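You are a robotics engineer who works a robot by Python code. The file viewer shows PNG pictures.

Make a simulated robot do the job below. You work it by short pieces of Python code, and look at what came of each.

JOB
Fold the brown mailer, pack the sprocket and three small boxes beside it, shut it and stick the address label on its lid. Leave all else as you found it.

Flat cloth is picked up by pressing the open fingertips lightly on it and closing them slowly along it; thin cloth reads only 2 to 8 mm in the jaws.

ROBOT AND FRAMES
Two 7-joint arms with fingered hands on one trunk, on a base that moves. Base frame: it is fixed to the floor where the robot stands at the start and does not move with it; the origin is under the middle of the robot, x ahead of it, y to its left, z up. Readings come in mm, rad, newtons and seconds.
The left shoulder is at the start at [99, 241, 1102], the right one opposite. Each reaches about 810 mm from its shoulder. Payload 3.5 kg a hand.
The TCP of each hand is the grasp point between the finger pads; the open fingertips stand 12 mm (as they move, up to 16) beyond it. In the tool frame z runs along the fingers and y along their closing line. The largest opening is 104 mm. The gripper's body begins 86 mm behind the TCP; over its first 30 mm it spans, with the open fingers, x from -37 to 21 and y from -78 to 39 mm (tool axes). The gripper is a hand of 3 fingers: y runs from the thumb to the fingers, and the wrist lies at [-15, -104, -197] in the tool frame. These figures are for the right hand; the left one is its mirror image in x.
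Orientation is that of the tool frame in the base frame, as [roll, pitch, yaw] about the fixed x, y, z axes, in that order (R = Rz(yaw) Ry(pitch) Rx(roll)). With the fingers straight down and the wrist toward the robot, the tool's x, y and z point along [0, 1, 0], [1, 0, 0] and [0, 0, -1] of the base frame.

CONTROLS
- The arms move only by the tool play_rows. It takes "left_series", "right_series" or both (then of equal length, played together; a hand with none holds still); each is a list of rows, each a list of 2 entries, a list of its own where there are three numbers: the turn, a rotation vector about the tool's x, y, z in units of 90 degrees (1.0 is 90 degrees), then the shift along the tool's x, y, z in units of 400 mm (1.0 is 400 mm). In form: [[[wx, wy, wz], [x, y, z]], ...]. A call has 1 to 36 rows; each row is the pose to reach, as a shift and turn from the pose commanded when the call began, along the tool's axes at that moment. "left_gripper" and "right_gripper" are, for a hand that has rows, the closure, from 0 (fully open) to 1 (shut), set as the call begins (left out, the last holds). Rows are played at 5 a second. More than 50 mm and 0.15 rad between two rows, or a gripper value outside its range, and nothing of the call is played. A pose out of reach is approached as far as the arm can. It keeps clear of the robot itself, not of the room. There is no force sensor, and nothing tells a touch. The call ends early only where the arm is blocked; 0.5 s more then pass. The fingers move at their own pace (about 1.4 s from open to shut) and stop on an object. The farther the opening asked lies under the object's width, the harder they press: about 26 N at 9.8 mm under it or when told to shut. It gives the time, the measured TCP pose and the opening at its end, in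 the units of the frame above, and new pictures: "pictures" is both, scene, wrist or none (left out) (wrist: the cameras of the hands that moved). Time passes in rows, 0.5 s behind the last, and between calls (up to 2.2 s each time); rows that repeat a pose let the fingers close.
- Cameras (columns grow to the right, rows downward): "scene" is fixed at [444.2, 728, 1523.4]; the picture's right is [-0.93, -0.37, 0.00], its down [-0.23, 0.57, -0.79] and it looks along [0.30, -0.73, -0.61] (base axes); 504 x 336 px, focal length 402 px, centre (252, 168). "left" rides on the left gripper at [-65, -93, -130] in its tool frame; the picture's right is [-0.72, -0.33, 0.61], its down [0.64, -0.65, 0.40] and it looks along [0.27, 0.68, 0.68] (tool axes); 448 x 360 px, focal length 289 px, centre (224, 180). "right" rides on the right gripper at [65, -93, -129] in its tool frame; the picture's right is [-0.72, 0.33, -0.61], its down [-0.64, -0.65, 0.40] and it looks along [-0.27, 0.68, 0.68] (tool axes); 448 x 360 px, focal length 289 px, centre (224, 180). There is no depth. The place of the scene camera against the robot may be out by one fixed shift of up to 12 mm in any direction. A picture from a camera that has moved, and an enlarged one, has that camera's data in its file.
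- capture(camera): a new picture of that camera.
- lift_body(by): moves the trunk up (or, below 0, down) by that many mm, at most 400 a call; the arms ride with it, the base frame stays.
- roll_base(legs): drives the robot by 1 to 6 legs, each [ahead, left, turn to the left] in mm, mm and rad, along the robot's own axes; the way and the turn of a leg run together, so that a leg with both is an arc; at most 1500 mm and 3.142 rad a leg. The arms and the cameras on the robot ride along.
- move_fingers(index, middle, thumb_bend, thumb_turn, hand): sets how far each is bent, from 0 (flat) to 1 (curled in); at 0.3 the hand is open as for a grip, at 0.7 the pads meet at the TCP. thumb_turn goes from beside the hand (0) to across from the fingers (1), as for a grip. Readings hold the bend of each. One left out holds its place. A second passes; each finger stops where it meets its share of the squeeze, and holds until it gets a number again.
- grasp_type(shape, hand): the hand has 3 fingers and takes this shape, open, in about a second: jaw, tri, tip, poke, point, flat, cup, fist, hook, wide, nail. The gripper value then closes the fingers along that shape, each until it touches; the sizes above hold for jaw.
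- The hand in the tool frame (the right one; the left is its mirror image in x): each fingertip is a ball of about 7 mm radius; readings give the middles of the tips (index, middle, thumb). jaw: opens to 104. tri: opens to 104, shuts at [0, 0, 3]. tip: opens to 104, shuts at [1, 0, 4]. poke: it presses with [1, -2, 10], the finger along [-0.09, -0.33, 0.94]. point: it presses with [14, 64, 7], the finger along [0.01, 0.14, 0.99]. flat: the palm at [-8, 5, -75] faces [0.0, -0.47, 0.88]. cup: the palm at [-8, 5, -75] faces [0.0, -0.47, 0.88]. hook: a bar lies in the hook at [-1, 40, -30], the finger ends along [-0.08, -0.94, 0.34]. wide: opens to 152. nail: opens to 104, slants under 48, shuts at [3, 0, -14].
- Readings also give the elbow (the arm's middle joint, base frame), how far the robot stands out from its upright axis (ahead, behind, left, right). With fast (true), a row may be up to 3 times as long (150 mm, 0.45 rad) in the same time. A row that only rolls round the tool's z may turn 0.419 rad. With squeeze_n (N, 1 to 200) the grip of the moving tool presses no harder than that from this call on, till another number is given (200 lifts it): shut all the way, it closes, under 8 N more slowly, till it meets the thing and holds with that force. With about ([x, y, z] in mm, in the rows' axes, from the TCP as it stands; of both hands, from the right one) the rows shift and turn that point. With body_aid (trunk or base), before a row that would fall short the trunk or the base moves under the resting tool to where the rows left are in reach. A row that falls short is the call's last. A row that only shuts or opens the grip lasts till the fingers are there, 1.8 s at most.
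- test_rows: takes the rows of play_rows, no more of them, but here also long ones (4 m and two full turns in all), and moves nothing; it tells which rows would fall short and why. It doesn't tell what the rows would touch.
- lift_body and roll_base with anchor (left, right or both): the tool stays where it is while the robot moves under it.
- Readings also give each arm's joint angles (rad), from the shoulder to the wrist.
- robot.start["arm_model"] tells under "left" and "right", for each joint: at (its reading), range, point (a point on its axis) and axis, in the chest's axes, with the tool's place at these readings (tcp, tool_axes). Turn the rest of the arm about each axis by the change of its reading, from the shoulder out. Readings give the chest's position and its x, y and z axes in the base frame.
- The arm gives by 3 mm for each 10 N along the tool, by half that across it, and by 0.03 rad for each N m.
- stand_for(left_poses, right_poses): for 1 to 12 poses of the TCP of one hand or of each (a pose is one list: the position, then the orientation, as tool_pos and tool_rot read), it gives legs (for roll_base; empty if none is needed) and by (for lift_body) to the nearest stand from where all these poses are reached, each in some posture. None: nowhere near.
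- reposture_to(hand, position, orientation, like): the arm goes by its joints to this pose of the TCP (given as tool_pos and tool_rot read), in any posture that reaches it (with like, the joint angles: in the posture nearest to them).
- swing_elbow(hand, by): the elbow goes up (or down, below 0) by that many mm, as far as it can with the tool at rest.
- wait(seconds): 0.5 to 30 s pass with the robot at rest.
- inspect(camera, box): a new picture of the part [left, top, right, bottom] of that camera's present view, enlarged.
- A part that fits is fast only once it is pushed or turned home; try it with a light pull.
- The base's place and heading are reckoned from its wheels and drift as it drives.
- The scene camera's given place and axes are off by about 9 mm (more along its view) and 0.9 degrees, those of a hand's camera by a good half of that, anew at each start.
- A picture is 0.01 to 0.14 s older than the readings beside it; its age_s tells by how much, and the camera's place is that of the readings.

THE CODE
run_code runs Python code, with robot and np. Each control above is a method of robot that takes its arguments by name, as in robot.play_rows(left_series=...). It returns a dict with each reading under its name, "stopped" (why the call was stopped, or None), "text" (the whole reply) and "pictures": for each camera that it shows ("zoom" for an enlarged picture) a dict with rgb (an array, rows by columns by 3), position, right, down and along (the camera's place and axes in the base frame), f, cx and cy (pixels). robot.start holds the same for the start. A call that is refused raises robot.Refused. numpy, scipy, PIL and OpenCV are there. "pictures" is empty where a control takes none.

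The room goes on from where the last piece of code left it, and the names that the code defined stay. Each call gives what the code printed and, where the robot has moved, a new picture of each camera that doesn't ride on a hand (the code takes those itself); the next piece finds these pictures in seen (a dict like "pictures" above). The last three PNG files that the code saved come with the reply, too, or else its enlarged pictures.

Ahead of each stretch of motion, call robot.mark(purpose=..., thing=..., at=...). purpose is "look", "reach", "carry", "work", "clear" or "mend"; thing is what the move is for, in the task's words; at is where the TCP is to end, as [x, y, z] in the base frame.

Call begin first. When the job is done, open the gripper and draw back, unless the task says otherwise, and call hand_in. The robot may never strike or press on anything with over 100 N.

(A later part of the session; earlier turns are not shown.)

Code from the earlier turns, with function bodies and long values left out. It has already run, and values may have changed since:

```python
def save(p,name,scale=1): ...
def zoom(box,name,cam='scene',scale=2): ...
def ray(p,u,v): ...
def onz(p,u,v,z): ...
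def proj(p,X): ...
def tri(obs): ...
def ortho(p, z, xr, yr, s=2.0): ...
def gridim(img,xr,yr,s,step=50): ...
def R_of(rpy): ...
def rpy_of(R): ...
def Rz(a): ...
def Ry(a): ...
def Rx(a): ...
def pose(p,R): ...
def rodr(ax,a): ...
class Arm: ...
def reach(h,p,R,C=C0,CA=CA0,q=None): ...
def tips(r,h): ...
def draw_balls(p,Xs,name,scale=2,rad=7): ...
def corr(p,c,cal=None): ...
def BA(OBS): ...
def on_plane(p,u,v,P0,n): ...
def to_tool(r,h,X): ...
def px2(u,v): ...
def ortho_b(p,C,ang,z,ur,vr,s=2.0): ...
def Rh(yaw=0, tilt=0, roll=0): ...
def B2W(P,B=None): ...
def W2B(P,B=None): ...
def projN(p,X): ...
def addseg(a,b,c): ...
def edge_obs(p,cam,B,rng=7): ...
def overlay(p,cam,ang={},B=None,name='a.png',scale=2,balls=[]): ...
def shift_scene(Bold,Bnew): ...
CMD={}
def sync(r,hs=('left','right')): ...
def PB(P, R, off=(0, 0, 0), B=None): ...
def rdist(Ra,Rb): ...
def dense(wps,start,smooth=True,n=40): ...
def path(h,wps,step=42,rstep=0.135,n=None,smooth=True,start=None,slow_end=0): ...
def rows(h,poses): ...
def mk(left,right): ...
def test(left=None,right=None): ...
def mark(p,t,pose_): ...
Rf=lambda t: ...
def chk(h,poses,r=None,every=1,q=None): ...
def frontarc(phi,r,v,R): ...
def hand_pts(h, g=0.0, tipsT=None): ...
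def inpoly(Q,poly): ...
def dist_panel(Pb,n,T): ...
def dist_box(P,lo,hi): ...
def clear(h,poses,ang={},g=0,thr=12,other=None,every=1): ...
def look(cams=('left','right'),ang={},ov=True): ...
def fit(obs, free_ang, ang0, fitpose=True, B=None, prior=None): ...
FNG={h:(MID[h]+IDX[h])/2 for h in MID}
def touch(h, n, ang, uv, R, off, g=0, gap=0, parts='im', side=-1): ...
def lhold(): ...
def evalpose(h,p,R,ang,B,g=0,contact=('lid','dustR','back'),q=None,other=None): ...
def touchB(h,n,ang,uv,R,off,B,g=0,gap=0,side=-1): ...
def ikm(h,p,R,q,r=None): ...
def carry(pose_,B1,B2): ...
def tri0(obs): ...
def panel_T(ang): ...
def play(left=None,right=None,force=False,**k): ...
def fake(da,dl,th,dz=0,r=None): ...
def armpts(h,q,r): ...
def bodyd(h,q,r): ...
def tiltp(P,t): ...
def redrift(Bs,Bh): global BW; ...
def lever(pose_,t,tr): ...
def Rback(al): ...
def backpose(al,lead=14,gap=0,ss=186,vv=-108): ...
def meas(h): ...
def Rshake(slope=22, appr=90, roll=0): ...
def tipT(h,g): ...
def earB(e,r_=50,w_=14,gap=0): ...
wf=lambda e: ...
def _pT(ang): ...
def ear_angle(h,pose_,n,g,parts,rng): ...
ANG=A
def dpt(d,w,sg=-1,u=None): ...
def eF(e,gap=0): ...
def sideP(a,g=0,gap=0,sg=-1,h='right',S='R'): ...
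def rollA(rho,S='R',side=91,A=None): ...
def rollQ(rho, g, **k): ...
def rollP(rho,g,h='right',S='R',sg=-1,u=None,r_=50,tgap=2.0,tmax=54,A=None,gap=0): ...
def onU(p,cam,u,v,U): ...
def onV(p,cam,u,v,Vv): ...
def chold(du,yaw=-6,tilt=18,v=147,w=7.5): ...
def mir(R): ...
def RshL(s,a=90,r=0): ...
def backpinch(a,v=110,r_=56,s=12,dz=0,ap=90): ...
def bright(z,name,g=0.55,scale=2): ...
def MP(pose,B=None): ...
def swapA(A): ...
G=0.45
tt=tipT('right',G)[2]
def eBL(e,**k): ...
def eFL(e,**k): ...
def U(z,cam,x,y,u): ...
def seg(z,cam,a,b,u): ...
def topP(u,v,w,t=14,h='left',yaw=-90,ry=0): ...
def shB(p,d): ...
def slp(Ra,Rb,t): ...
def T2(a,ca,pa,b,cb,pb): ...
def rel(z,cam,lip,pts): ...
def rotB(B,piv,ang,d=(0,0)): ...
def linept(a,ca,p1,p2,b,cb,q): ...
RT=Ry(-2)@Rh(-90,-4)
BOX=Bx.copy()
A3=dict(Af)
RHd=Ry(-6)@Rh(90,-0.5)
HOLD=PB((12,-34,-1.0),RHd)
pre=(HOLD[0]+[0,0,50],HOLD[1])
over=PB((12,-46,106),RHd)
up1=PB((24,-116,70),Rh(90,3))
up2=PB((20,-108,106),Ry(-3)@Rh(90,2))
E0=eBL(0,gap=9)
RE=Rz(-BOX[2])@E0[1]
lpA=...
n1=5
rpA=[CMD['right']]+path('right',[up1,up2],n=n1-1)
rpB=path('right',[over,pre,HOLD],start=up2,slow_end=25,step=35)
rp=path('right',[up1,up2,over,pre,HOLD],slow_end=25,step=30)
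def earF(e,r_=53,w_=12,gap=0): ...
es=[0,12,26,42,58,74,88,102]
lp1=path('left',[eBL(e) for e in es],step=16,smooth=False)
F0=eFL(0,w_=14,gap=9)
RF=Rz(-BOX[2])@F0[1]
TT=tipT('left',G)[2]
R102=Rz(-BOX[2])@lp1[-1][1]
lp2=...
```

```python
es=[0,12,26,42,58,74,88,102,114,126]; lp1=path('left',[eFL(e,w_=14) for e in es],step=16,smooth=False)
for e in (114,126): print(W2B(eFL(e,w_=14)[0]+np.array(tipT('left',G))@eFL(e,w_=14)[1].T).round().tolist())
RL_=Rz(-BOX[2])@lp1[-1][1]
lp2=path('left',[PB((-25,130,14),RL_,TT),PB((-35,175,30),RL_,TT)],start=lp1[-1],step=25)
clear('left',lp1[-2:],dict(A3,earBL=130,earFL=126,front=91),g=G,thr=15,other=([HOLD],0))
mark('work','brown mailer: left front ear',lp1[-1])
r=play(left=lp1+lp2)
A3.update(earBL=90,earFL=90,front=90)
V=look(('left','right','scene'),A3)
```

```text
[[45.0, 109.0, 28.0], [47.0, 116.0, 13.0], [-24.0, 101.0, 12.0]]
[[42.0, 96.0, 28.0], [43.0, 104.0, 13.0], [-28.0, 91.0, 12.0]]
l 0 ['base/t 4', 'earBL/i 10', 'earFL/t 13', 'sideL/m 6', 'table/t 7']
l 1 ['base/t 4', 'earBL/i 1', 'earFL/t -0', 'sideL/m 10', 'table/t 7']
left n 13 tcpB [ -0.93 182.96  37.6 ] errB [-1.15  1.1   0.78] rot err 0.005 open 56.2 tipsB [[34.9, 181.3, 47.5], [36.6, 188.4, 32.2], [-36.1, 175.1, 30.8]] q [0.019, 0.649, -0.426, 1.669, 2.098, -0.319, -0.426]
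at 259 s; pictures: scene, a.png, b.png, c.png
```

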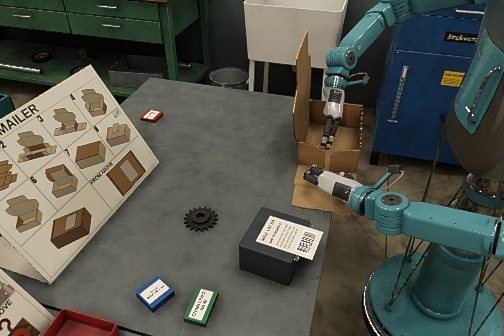

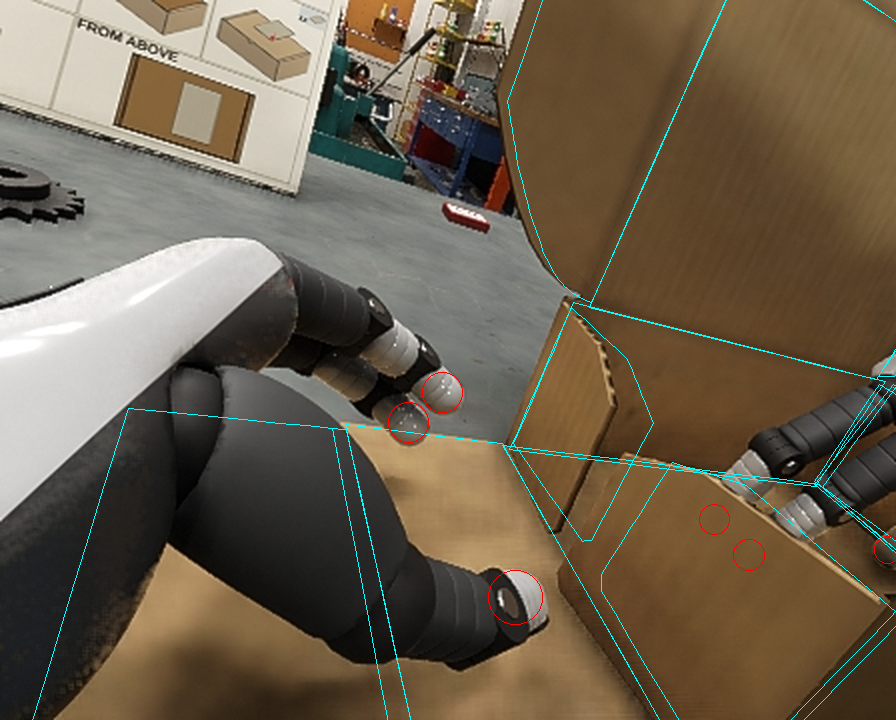

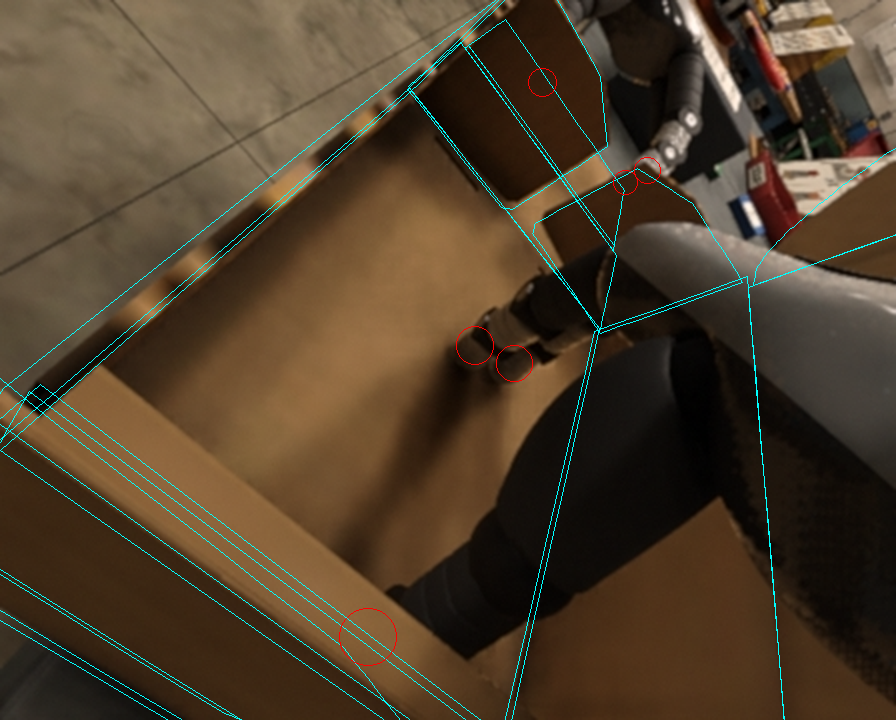

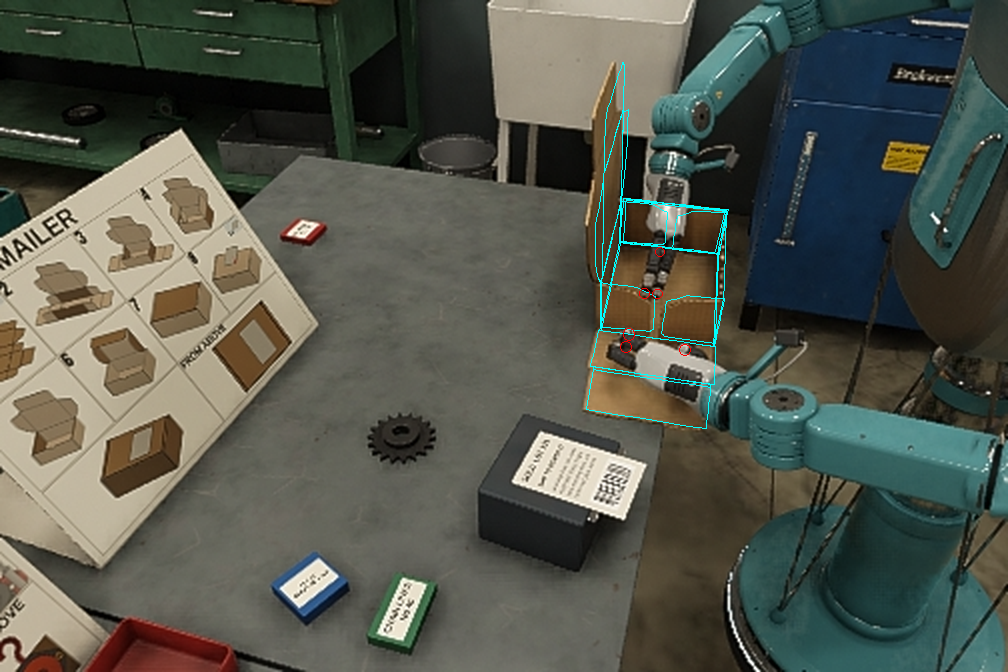

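```python
pl2=V['left']; pr=V['right']; save(pl2,'a.png',2)
obs=[(pl2,'left',555,533,'earBL',(81,185,-2)),(pl2,'left',612,405,'earBL',(136,186,-2)),(pl2,'left',604,348,'earBL',(148.5,161,-1.3)),(pl2,'left',566,298,'back',(153,115,-1.3)),
(pl2,'left',557,580,'earFL',(-82,185.5,-2.7)),(pl2,'left',624,455,'earFL',(-136,186,-2)),(pl2,'left',882,600,'earFL',(-151,116,-2)),(pl2,'left',345,423,'sideL',(77.5,197)),(pl2,'left',503,444,'sideL',(77.5,119)),
(pr,'right',513,201,'earFL',(-82,185.5)),(pr,'right',602,152,'earFL',(-136,186)),(pr,'right',542,218,'earBL',(82,185.5)),(pr,'right',650,165,'earBL',(136,186)),(pr,'right',478,189,'base',(-24,111.5)),
(V['scene'],'scene',616,62,'tuck',(371,-86))]
Bx,Af=fit(obs,['earBL','earFL','back','front'],dict(A3,lid=0)); overlay(pl2,'left',Af,Bx,'b.png')
```

```text
B [ 586.22 -252.11    8.67  852.8 ] in table frame [-84.95 -64.4    0.  ] 3.192586434096417 {'earBL': 79.4, 'earFL': 77.9, 'back': 84.6, 'front': 92.6} res [-0.06 -0.33  1.06  0.29 -0.17 -0.32  0.74  1.21  0.38  1.03  0.24  1.51 -1.33 -0.3   0.29 -0.37 -0.68 -1.15 -0.27  0.44  2.89 -2.78  1.34 -0.53 -0.52 -0.6
  1.2   1.03 -0.1   0.72]
at 259 s; pictures: a.png, b.png
```

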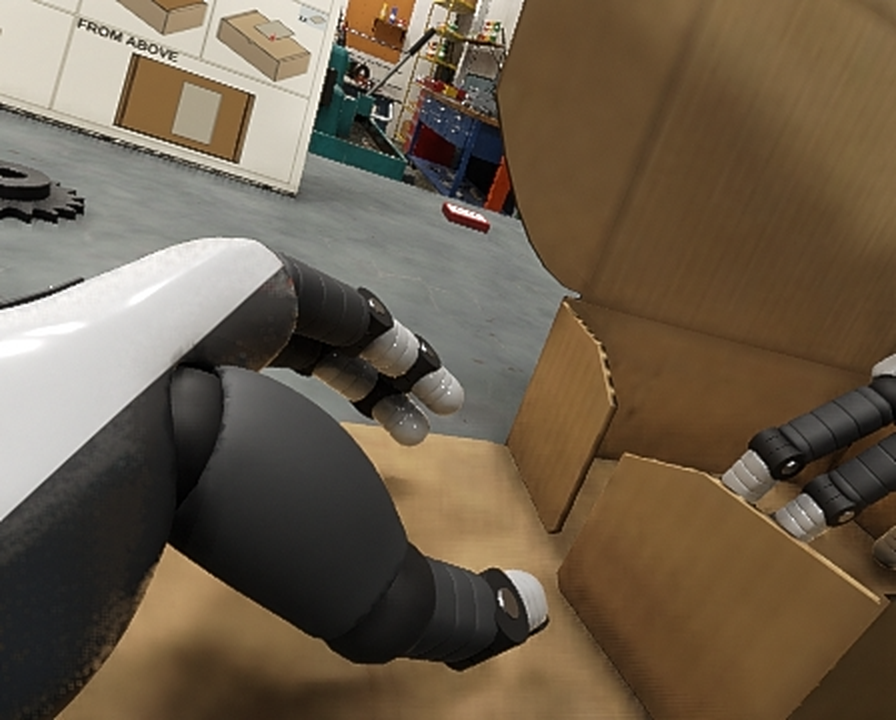

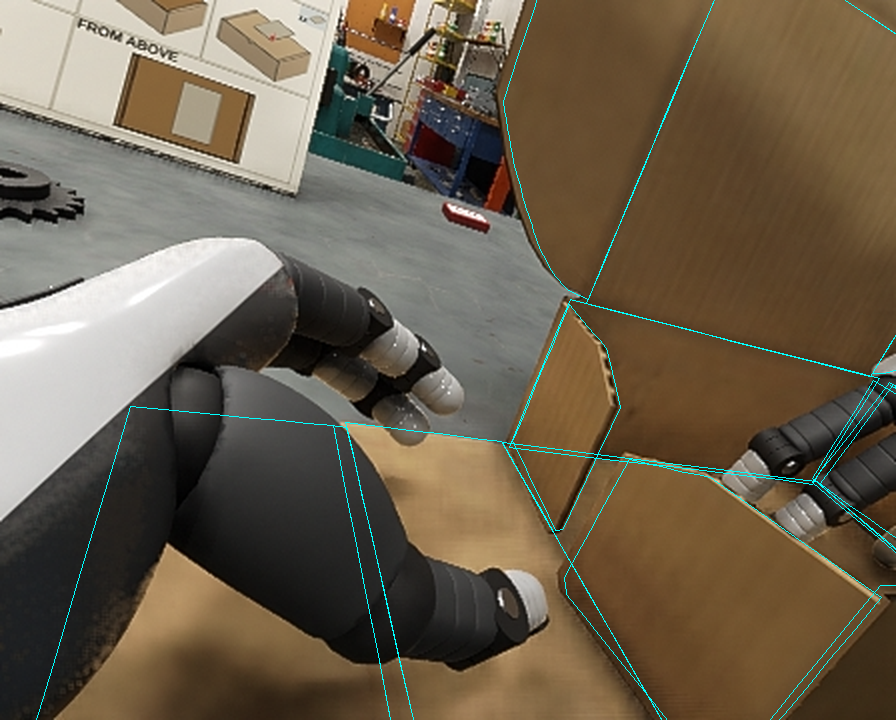

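```python
BOX=Bx.copy(); A3=dict(Af)
def earang(P,u0,sg,rad=8.4):
    d=np.array([sg*(P[0]-u0),115-P[1]]); return 90+np.degrees(np.arctan2(d[1],d[0])+np.arcsin(rad/np.linalg.norm(d)))
for ap in (80,84,88):
  for ut,vt in ((-31,97),(-31,95)):
    Pp=PB((ut,vt,38),RshL(24,ap,12),TT); t_=W2B(Pp[0]+np.array(tipT('left',G))@Pp[1].T); print(ap,t_.round().tolist(),earang(t_[2],-76,1,8.9).round(),earang(t_[0],79,-1).round())
```

```text
80 [[39.0, 112.0, 29.0], [34.0, 118.0, 14.0], [-31.0, 97.0, 38.0]] 122.0 106.0
80 [[39.0, 110.0, 29.0], [34.0, 116.0, 14.0], [-31.0, 95.0, 38.0]] 124.0 109.0
84 [[40.0, 107.0, 29.0], [36.0, 113.0, 14.0], [-31.0, 97.0, 38.0]] 122.0 113.0
84 [[40.0, 105.0, 29.0], [36.0, 111.0, 14.0], [-31.0, 95.0, 38.0]] 124.0 116.0
88 [[40.0, 102.0, 29.0], [37.0, 109.0, 14.0], [-31.0, 97.0, 38.0]] 122.0 120.0
88 [[40.0, 100.0, 29.0], [37.0, 107.0, 14.0], [-31.0, 95.0, 38.0]] 124.0 123.0
at 259 s; pictures: none, as the robot has not moved
```

```python
RP=RshL(24,88,12); Pp=PB((-31,95,37),RP,TT)
lp=path('left',[PB((-31,135,37),RP,TT),Pp],step=25,slow_end=12)
clear('left',lp[-1:],dict(A3,earBL=123,earFL=124),g=G,thr=8,other=([HOLD],0))
mark('work','brown mailer: left ears',Pp)
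r=play(left=lp+[Pp])
V=look(('left',),dict(A3,earBL=123,earFL=124,front=89))
```

```text
l 0 ['base/m 6', 'earBL/i 0', 'earFL/t -1']
left n 6 tcpB [  5.82 102.71  33.3 ] errB [1.4  1.05 2.18] rot err 0.004 open 56.6 tipsB [[42.9, 100.8, 30.3], [39.1, 107.3, 15.0], [-28.7, 95.4, 38.4]] q [0.941, 0.827, -1.693, 1.721, 2.286, 0.234, 0.234]
at 262 s; pictures: scene, a.png
```

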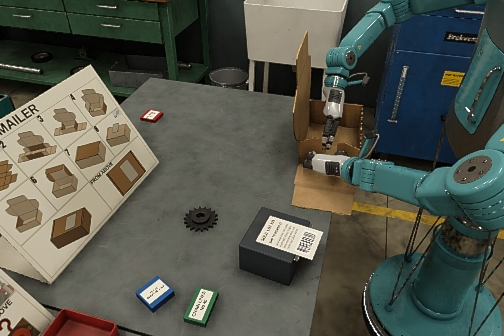

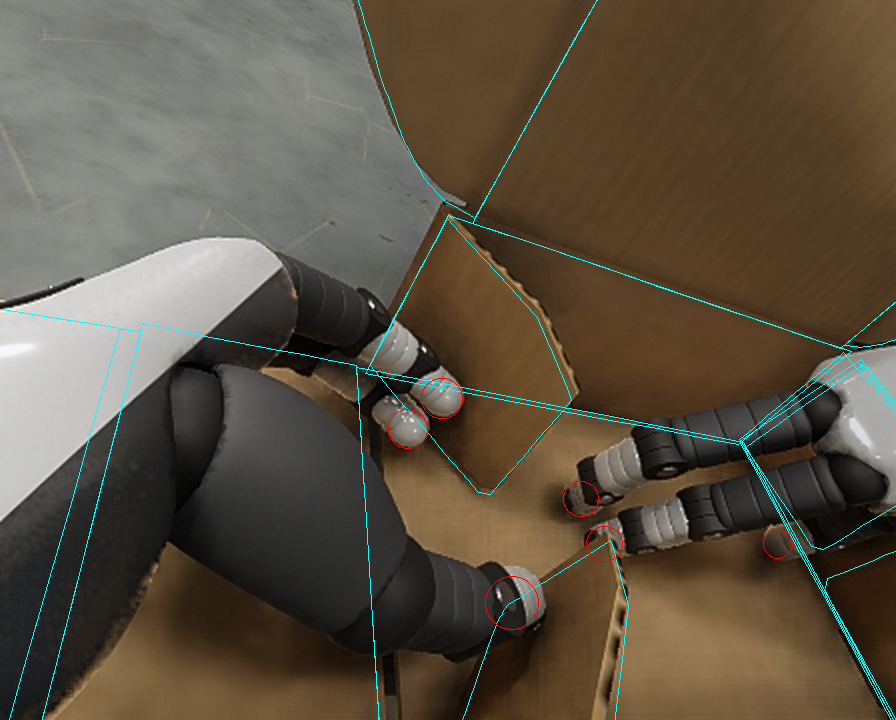

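```python
lp=path('left',[PB((-31,128,37),RP,TT),PB((-50,180,42),RshL(24,80,4),TT)],step=18)
mark('clear','brown mailer: left ears',lp[-1])
r=play(left=lp)
A3.update(earBL=90,earFL=90,front=90,back=83)
V=look(('left','right','scene'),A3)
```

```text
left n 6 tcpB [-12.84 188.    42.5 ] errB [ 1.96 -1.64  1.78] rot err 0.004 open 58.1 tipsB [[24.4, 189.2, 44.4], [22.1, 195.7, 28.8], [-48.7, 177.9, 43.6]] q [0.45, 1.021, -1.155, 1.803, 1.698, 0.147, 0.531]
at 266 s; pictures: scene, a.png, b.png, c.png
```

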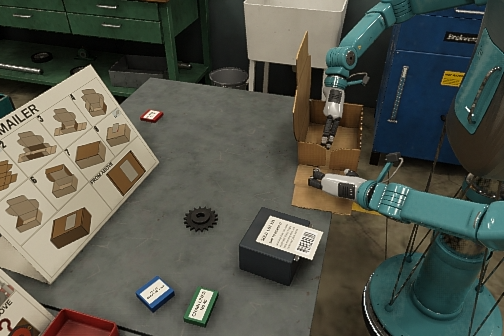

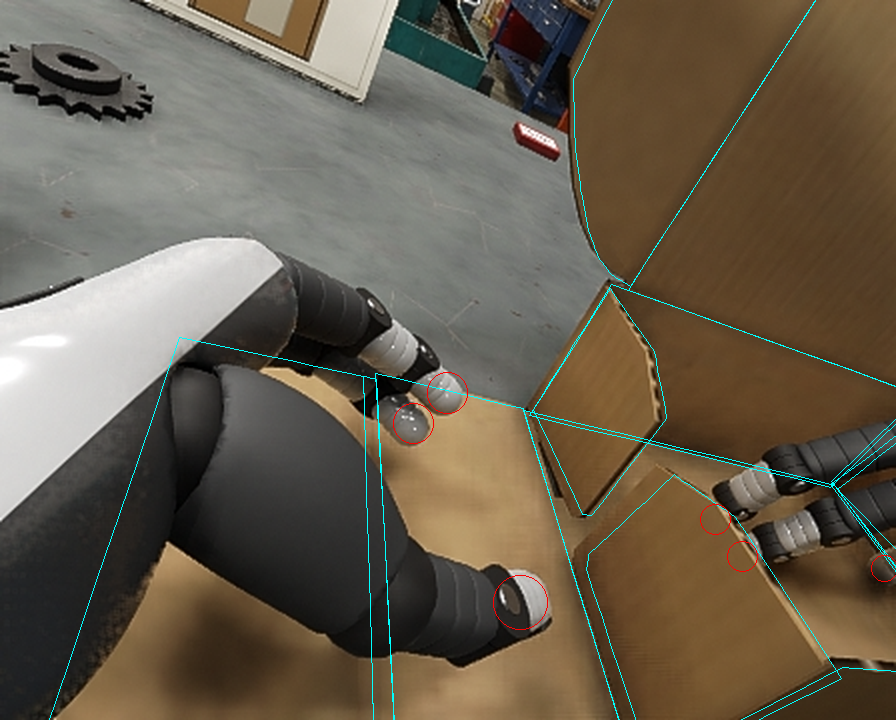

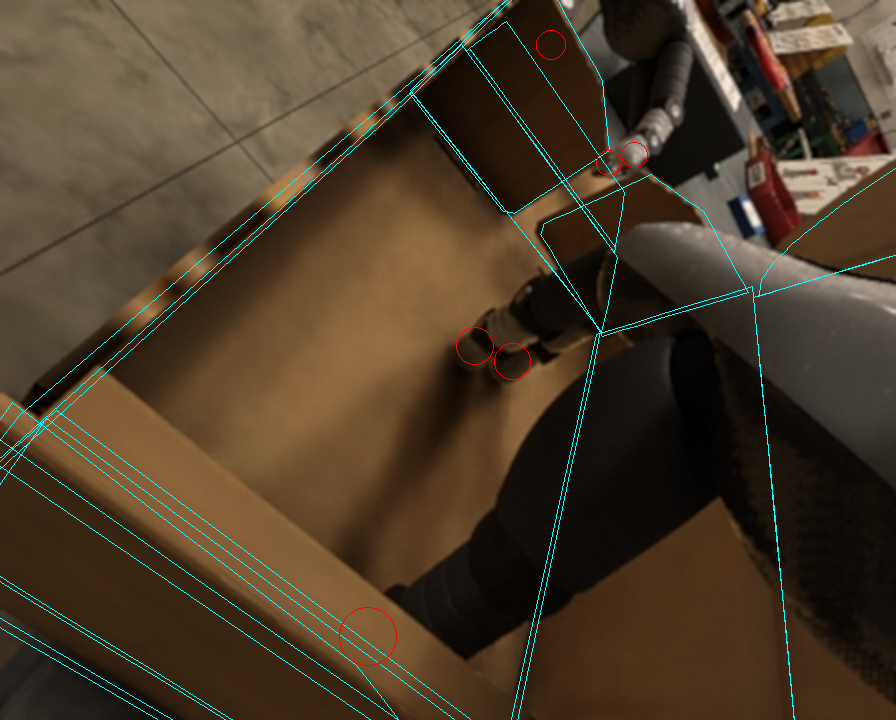

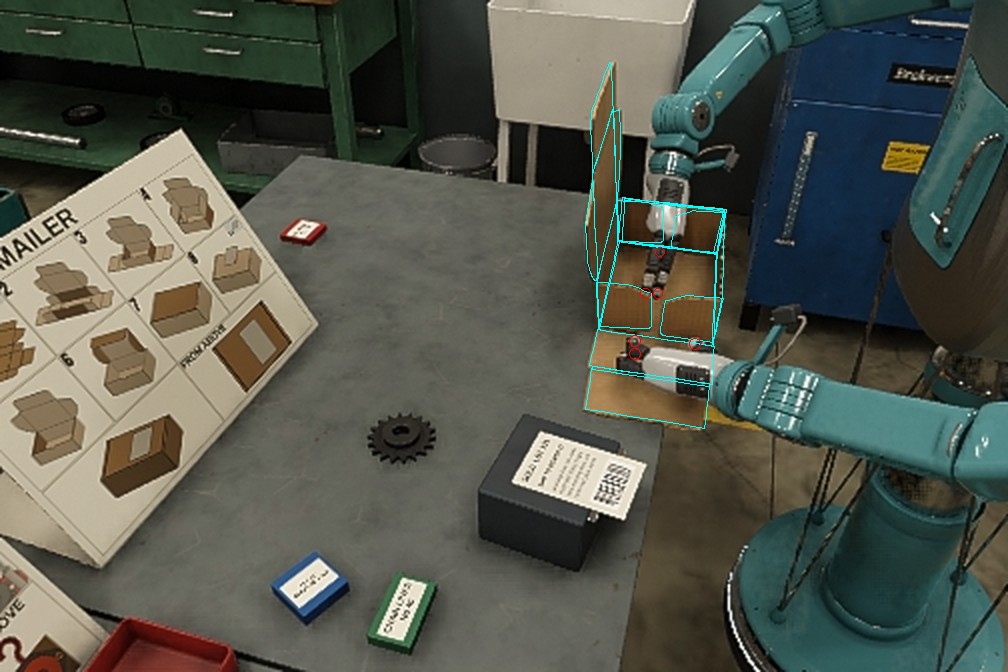

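```python
A3.update(earBL=90,earFL=89,front=90.5,back=83.5)
AM=dict(front=90.5,back=83.5,earBR=90,earFR=89)
def sideL(a,g=0,gap=0,UE=-8):
    yaw=np.interp(a,[0,20,45,70,90],[38,44,62,82,88]); u=np.interp(a,[0,25,50,75],[-56,-54,-38,UE]); v=np.interp(a,[0,45,90],[250,252,256]); t=np.interp(a,[0,30,60,90],[54,52,42,42])
    return MP(touch('right','rollR',dict(AM,sideR=a),(u,-v),Rh(yaw,t),FNG['right'],g=g,gap=gap))
aa=[0,10,20,32,45,58,70,80,90]
clear('left',[sideL(a) for a in aa],[dict(A3,sideL=a) for a in aa],g=0,thr=22,other=([HOLD],0))
RS=Rh(-38,54); S0=PB((-56,250,-32),RS,FNG['left']); Rn=Rz(-BOX[2])@CMD['left'][1]
lpA=path('left',[PB((-60,235,52),slp(Rn,RS,0.35),FNG['left']),PB((-108,258,22),slp(Rn,RS,0.8),FNG['left']),PB((-104,256,-28),RS,FNG['left']),S0],step=40,slow_end=15)
print(); clear('left',lpA,A3,g=[0.3,0.15]+[0]*30,thr=16); test(left=lpA+path('left',[sideL(a) for a in aa],start=S0))
```

```text
l 0 ['rollL/m -0', 'table/m 19']
l 1 ['rollL/m -0', 'table/m 18']
l 2 ['rollL/m -0']
l 3 ['rollL/i -0']
l 4 ['rollL/i -0']
l 5 ['rollL/i -0']
l 6 ['rollL/i -0']
l 7 ['rollL/i -0']
l 8 ['rollL/i -0']

l 10 ['rollL/m 13']
l 11 ['rollL/m -5']
TEST 20 0 every row is in reach
left fingertips at the last pose, as now bent (base frame): [[548.0, -113.0, 974.0], [565.0, -110.0, 974.0], [544.0, -58.0, 926.0]]
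at 268 s; pictures: scene
```

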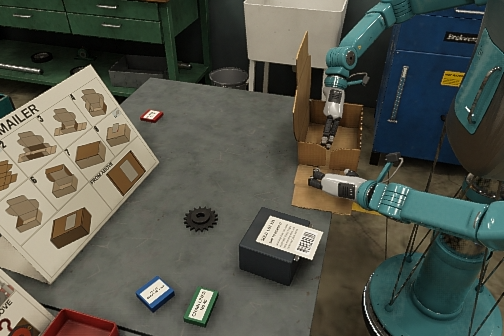

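```python
S0=PB((-57,250,-45),RS,FNG['left'])
lpA=path('left',[PB((-60,235,52),slp(Rn,RS,0.35),FNG['left']),PB((-110,258,18),slp(Rn,RS,0.8),FNG['left']),PB((-102,256,-40),RS,FNG['left']),S0],step=40)
clear('left',lpA,A3,g=[0.3,0.15]+[0]*30,thr=12)
aa=[0,10,20,32,45,58,70,80,91]
lpB=path('left',[sideL(a) for a in aa],start=S0,step=28,slow_end=15,smooth=False); print(len(lpA),len(lpB))
mark('reach','brown mailer: left side panel',S0)
r=play(left=lpA,lg=0.0)
V=look(('left','scene'),A3)
```

```text
l 11 ['rollL/m 6']
12 10
left n 12 tcpB [-88.57 269.84 -89.8 ] errB [-0.72 -0.89  0.02] rot err 0.005 open 103.0 tipsB [[-64.1, 243.0, -45.3], [-52.5, 255.5, -44.0], [-115.1, 291.0, -139.3]] q [0.222, 0.798, -1.264, 1.098, 0.712, 1.093, 0.049]
at 273 s; pictures: scene, a.png, b.png
```

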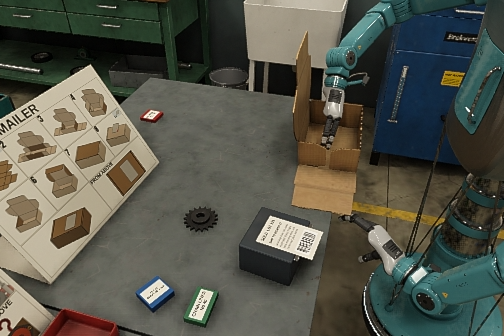

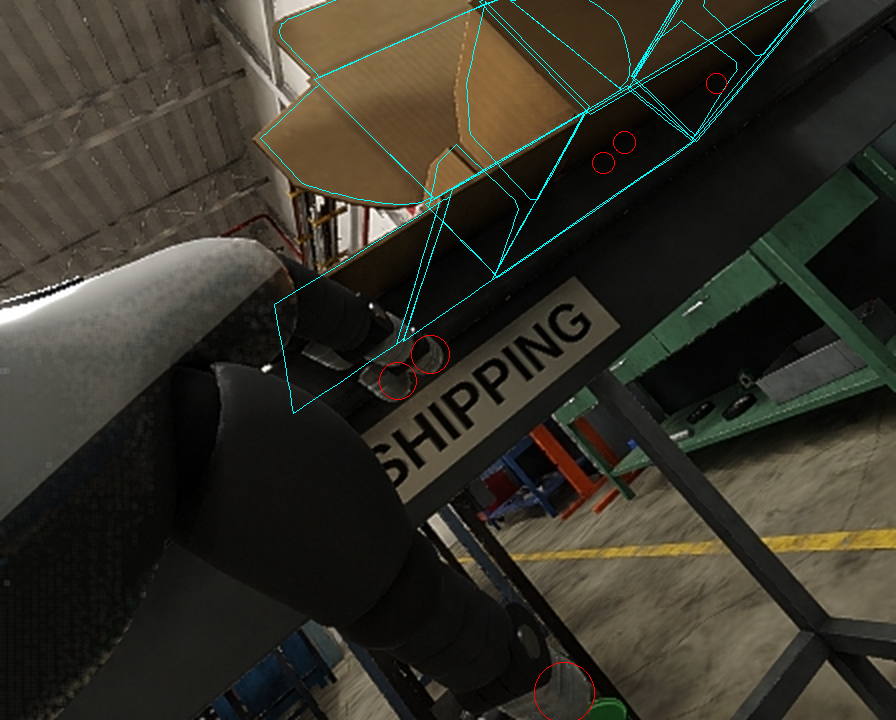

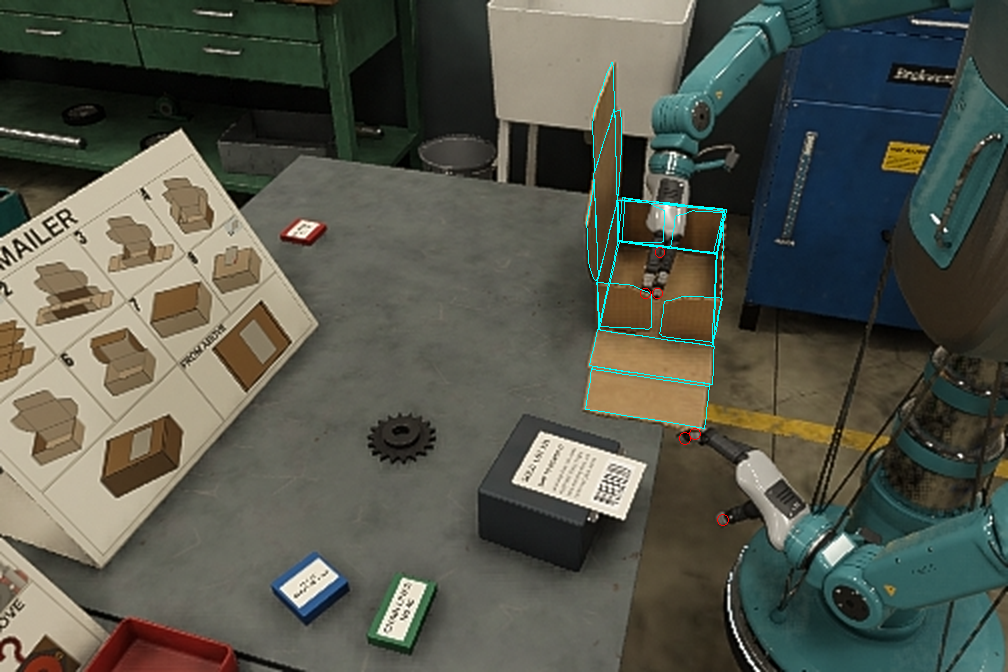

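```python
def rollL(rho,g,u,tgap=-2.5,tmax=42,r_=50): return MP(rollP(rho,g,u=u,tgap=tgap,tmax=tmax,r_=r_,A=AM))
aa=[0,10,20,32,45,58,70,80,91]
lpB=path('left',[sideL(a,UE=-28) for a in aa],start=S0,step=28,slow_end=15,smooth=False)
RL1=[rollL(rho,0.38,u) for rho,u in ((8,-30),(25,-34),(45,-40),(65,-46),(80,-50),(92,-52))]
RL2=[rollL(108,0.46,-53,tmax=30),rollL(113,0.46,-61.5,tmax=30),rollL(122,0.46,-52,tmax=28),rollL(137,0.55,-48,tmax=22),rollL(152,0.66,-48,tmax=10),PB((-48,115.5,28),Rh(-90,4))]
test(left=lpB+path('left',RL1+RL2,start=lpB[-1]))
clear('left',RL1,[rollA(x,'L',A=A3) for x in (8,25,45,65,80,92)],g=0.38,thr=14,other=([HOLD],0))
clear('left',RL2,[rollA(x,'L',A=A3) for x in (108,113,122,137,152,179)],g=[.46,.46,.46,.55,.66,.92],thr=8,other=([HOLD],0))
mark('work','brown mailer: left side wall',lpB[-1])
r=play(left=lpB)
A3.update(sideL=90); V=look(('left','right','scene'),A3)
```

```text
rho 8 tilt 42 F [ -30. -117.  133.] T [ -32. -177.   81.]
 rho 25 tilt 42 F [ -34. -101.  131.] T [ -37. -160.   79.]
 rho 45 tilt 42 F [-40. -83. 121.] T [ -42. -143.   69.]
 rho 65 tilt 42 F [-46. -70. 107.] T [ -49. -129.   55.]
 rho 80 tilt 39 F [-50. -64.  94.] T [ -53. -126.   45.]
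 rho 92 tilt 36 F [-52. -61.  82.] T [ -54. -126.   37.]
 rho 108 tilt 26 F [-53. -62.  68.] T [ -55. -126.   38.]
 rho 113 tilt 28 F [-62. -63.  64.] T [ -64. -126.   32.]
 rho 122 tilt 28 F [-52. -65.  56.] T [ -55. -128.   24.]
 rho 137 tilt 22 F [-48. -72.  45.] T [ -50. -129.   23.]
 rho 152 tilt 10 F [-48. -82.  36.] T [ -51. -131.   28.]
TEST 18 0 every row is in reach
left fingertips at the last pose, as now bent (base frame): [[524.0, -203.0, 883.0], [541.0, -202.0, 882.0], [513.0, -86.0, 876.0]]
l 0 ['rollL/m -0']
l 1 ['rollL/m -0']
l 2 ['rollL/m -0']
l 3 ['earFL/t 5', 'sideL/t 2', 'rollL/m -0']
l 4 ['earFL/t 2', 'sideL/t -1', 'rollL/m -0']
l 5 ['front/i 8', 'earFL/t 2', 'sideL/t -1', 'rollL/m -0']
l 0 ['front/i 5', 'earFL/t 2', 'sideL/t -1', 'rollL/m -0']
l 1 ['front/i -4', 'earFL/t 2', 'sideL/t -2', 'rollL/m -0']
l 2 ['front/i 4', 'earFL/t 4', 'sideL/t 1', 'rollL/m -0']
l 3 ['front/i 7', 'earFL/t 5', 'sideL/t 2', 'rollL/i -0']
l 4 ['front/i 6', 'earFL/t 7', 'sideL/t 4', 'rollL/i -0']
l 5 ['front/i 8', 'earFL/i 3', 'sideL/t -0', 'rollL/i -1']
left n 10 tcpB [-32.   171.09  98.4 ] errB [-0.06  0.31 -0.87] rot err 0.005 open 101.4 tipsB [[-36.9, 125.0, 137.1], [-19.6, 125.3, 135.2], [-33.3, 214.1, 56.1]] q [1.121, 0.949, -1.632, 1.503, -0.152, 0.909, 1.079]
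at 280 s; pictures: scene, a.png, b.png, c.png
```

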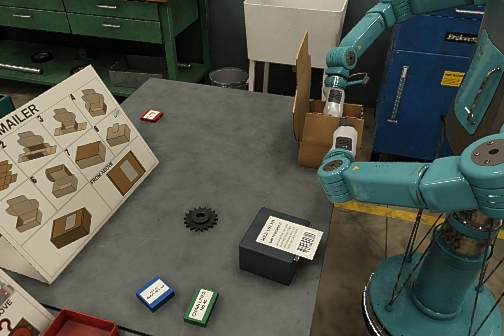

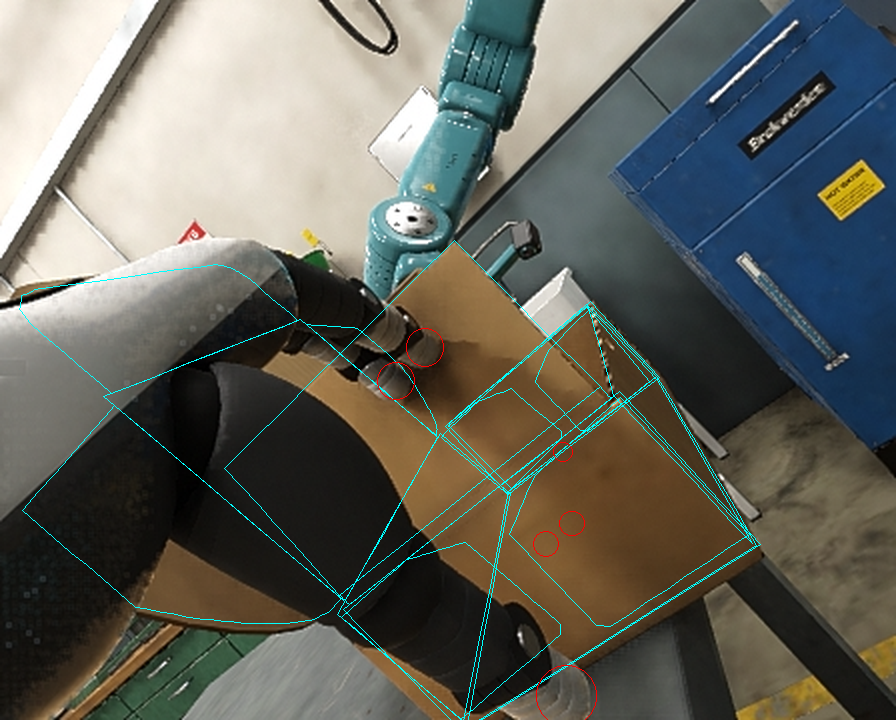

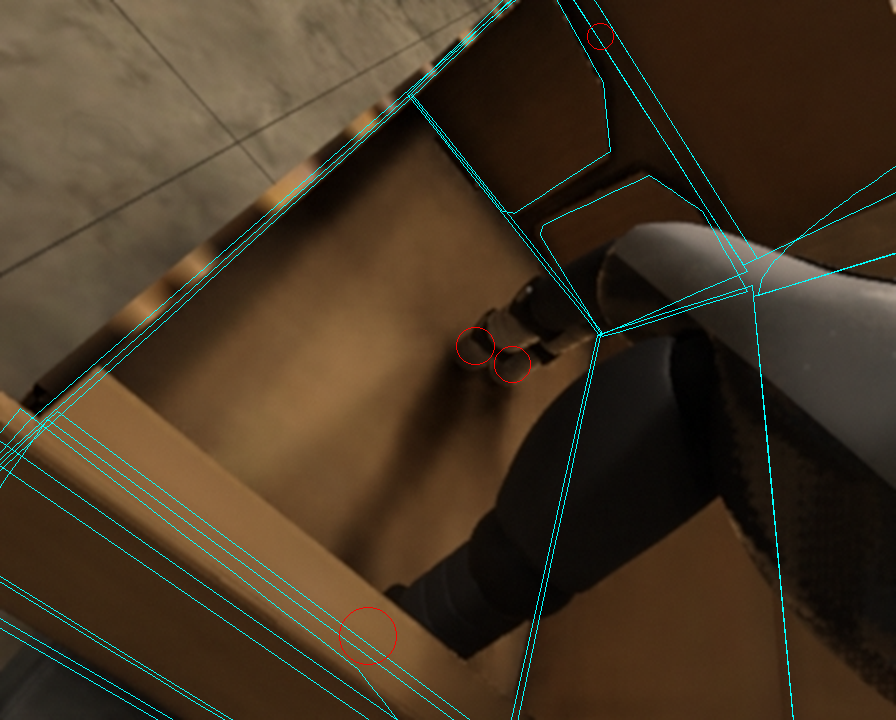

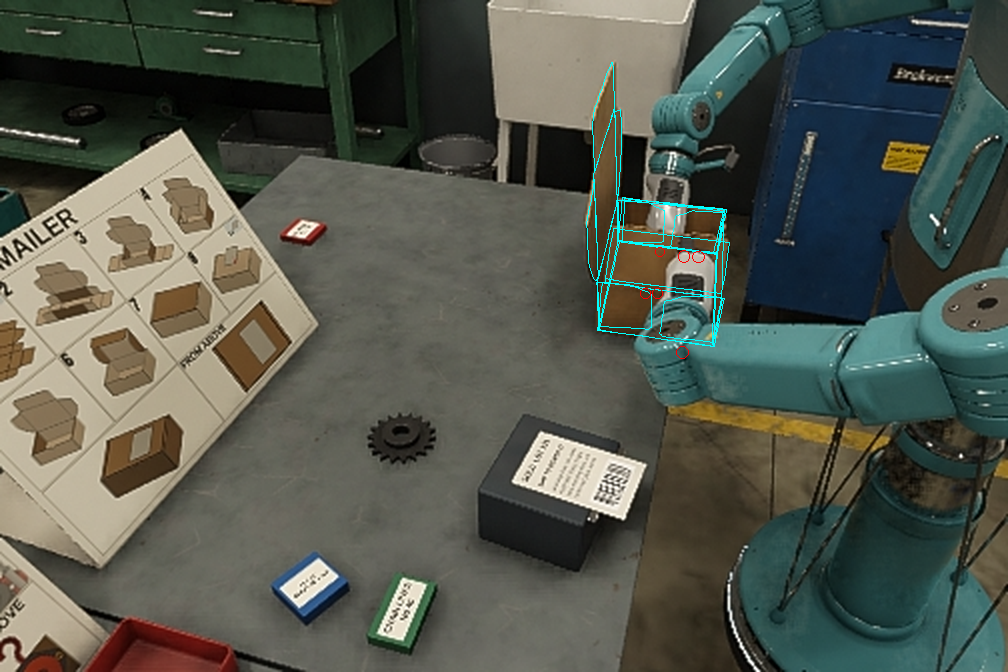

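```python
lp=path('left',RL1,step=18,smooth=False); print(len(lp))
mark('work','brown mailer: left roll-over',lp[-1])
r=play(left=lp,lg=0.38)
A4=rollA(92,'L',A=A3); V=look(('left','right'),A4)
q=proj(corr(V['left'],'left'),B2W((-74,116,77))); print(q); zk=zoom([int(q[0]-40),int(q[1]-32),int(q[0]+40),int(q[1]+32)],'c.png','left'); bright(zk,'c.png',0.6)
```

```text
6
left n 6 tcpB [-53.4   95.75  63.4 ] errB [1.1  0.79 1.06] rot err 0.004 open 66.2 tipsB [[-59.0, 61.4, 84.0], [-42.5, 61.4, 83.5], [-52.9, 129.5, 35.2]] q [1.129, 0.812, -1.716, 1.604, -0.255, 0.639, 1.141]
[237.17 220.35]
at 284 s; pictures: scene, a.png, b.png, c.png
```

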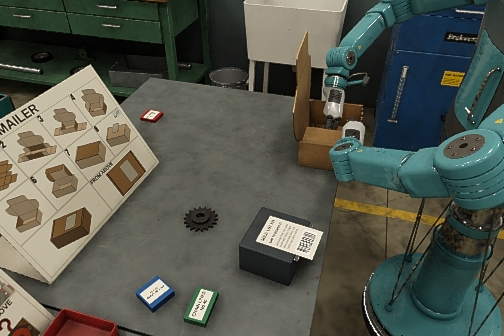

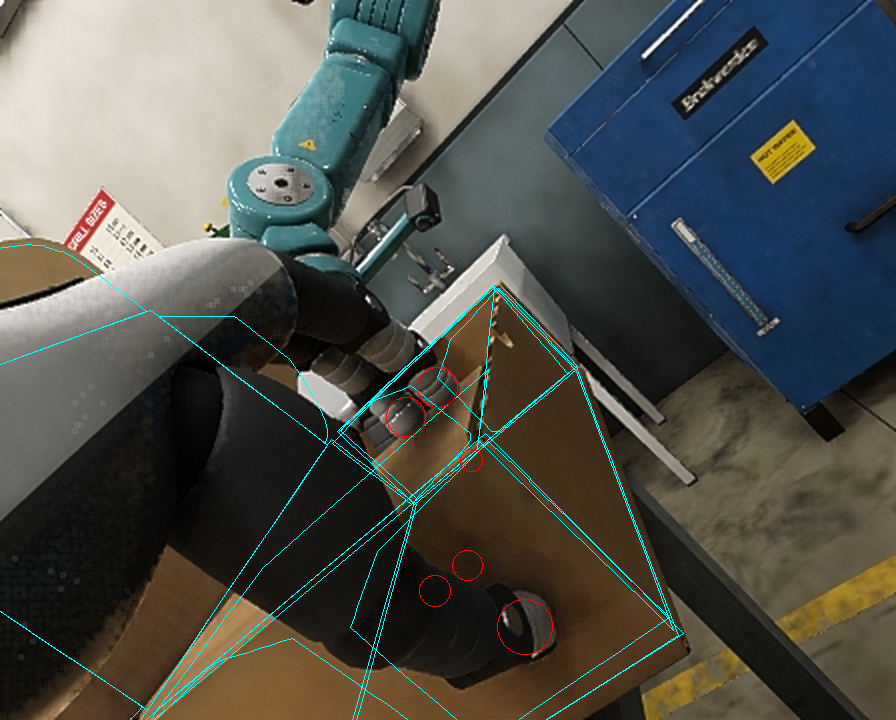

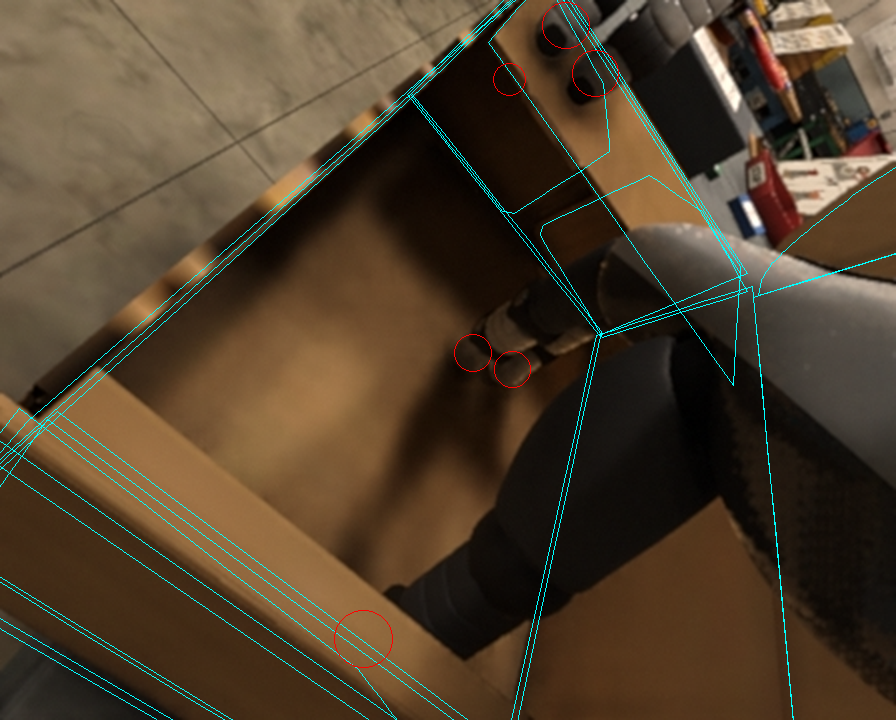

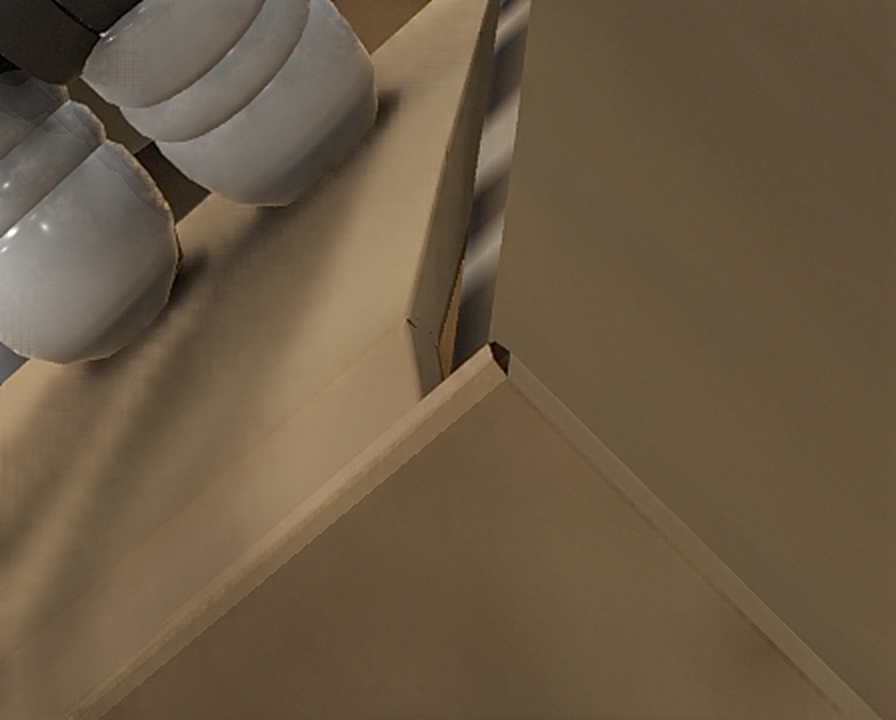

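```python
seg(zk,'left',(422,398),(408,320),-73.5); seg(zk,'left',(408,320),(445,160),-73); seg(zk,'left',(862,720),(508,378),-77.5)
print(U(zk,'left',472,330,-75.5),U(zk,'left',440,345,-73.5))
c=corr(seen['scene'],'scene'); q=proj(c,B2W((60,116,77))); z=zoom([int(q[0]-24),int(q[1]-20),int(q[0]+24),int(q[1]+20)],'a.png'); bright(z,'a.png',0.6)
z=zoom([30,290,140,360],'b.png','left'); bright(z,'b.png',0.6)
```

```text
[123.8  78.8] [118.   80.2] len 6.0 ang -76.4
[116.6  79.8] [95.3 79. ] len 21.4 ang -92.2
[124.6  55. ] [125.5  77.6] len 22.6 ang 2.3
[-75.5  118.56  78.11] [-73.5  117.36  78.18]
at 287 s; pictures: a.png, b.png
```

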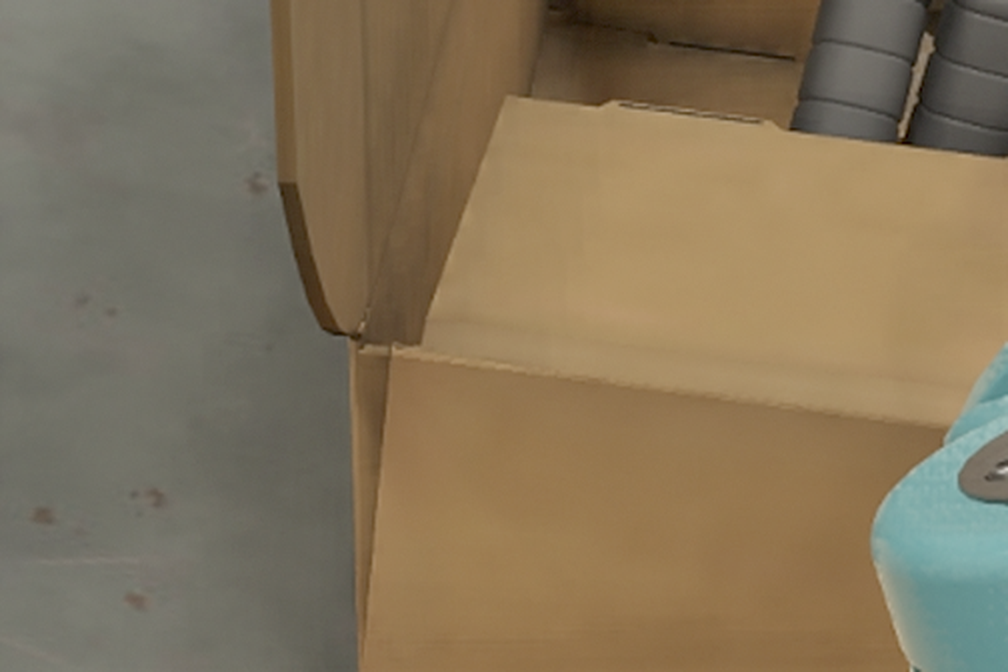

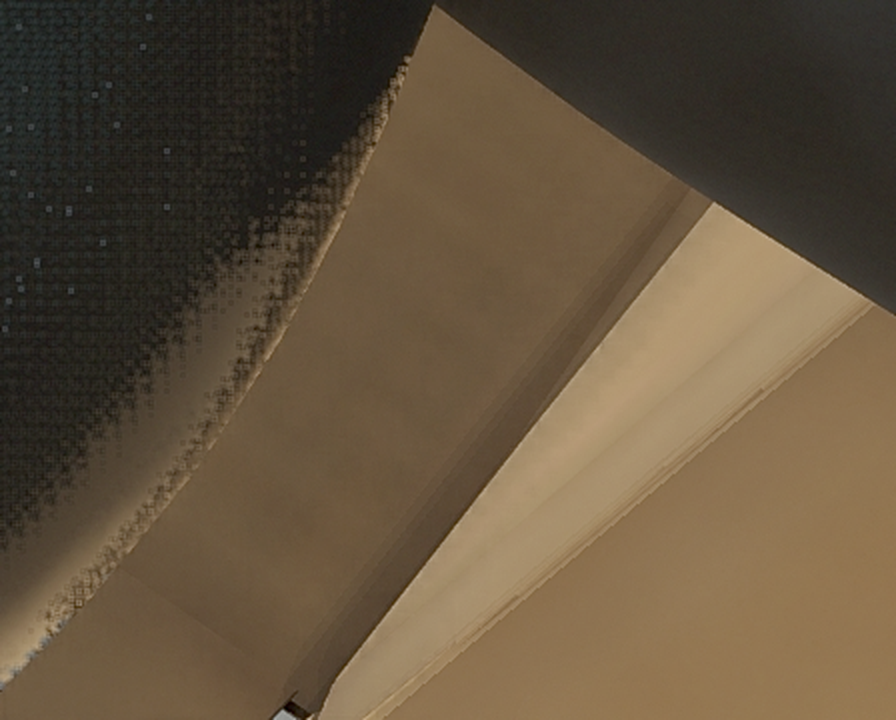

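```python
RL2=[rollL(106,0.46,-54,tmax=30,tgap=-2),rollL(114,0.46,-60.5,tmax=30,tgap=-2),rollL(123,0.46,-51,tmax=28,tgap=-2)]
r=play(left=RL2,lg=0.46)
A4=rollA(123,'L',A=A3); V=look(('left','right'),A4)
q=proj(corr(V['left'],'left'),B2W((-74,116,77))); print(q); zk=zoom([int(q[0]-40),int(q[1]-32),int(q[0]+40),int(q[1]+32)],'c.png','left'); bright(zk,'c.png',0.6)
```

```text
rho 106 tilt 25 F [-54. -61.  70.] T [ -57. -126.   41.]
 rho 114 tilt 27 F [-61. -63.  63.] T [ -63. -126.   32.]
 rho 123 tilt 28 F [-51. -66.  56.] T [ -53. -129.   23.]
Traceback (most recent call last):
  File "code161", line 2, in <module>
    r=play(left=RL2,lg=0.46)
  File "code41", line 7, in play
    return _play(left,right,**k)
  File "code18", line 52, in play
    r=robot.play_rows(**kw,**k); last=r
Refused: row 1 steps farther than a row can; nothing moved
at 289 s; pictures: scene
```

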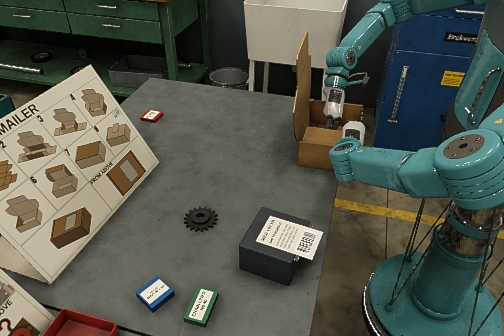

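```python
r=play(left=path('left',RL2[:1],n=2)+RL2[1:],lg=0.46)
A4=rollA(123,'L',A=A3); V=look(('left','right'),A4)
q=proj(corr(V['left'],'left'),B2W((-74,116,77))); print(q); zk=zoom([int(q[0]-40),int(q[1]-32),int(q[0]+40),int(q[1]+32)],'c.png','left'); bright(zk,'c.png',0.6)
```

```text
left n 4 tcpB [-53.33  97.56  45.7 ] errB [ 0.17 -0.52  3.24] rot err 0.003 open 55.8 tipsB [[-60.0, 65.4, 57.8], [-41.8, 64.8, 59.1], [-54.6, 127.9, 26.0]] q [1.232, 0.78, -1.841, 1.63, -0.354, 0.536, 1.265]
[213.33 201.85]
at 294 s; pictures: scene, a.png, b.png, c.png
```

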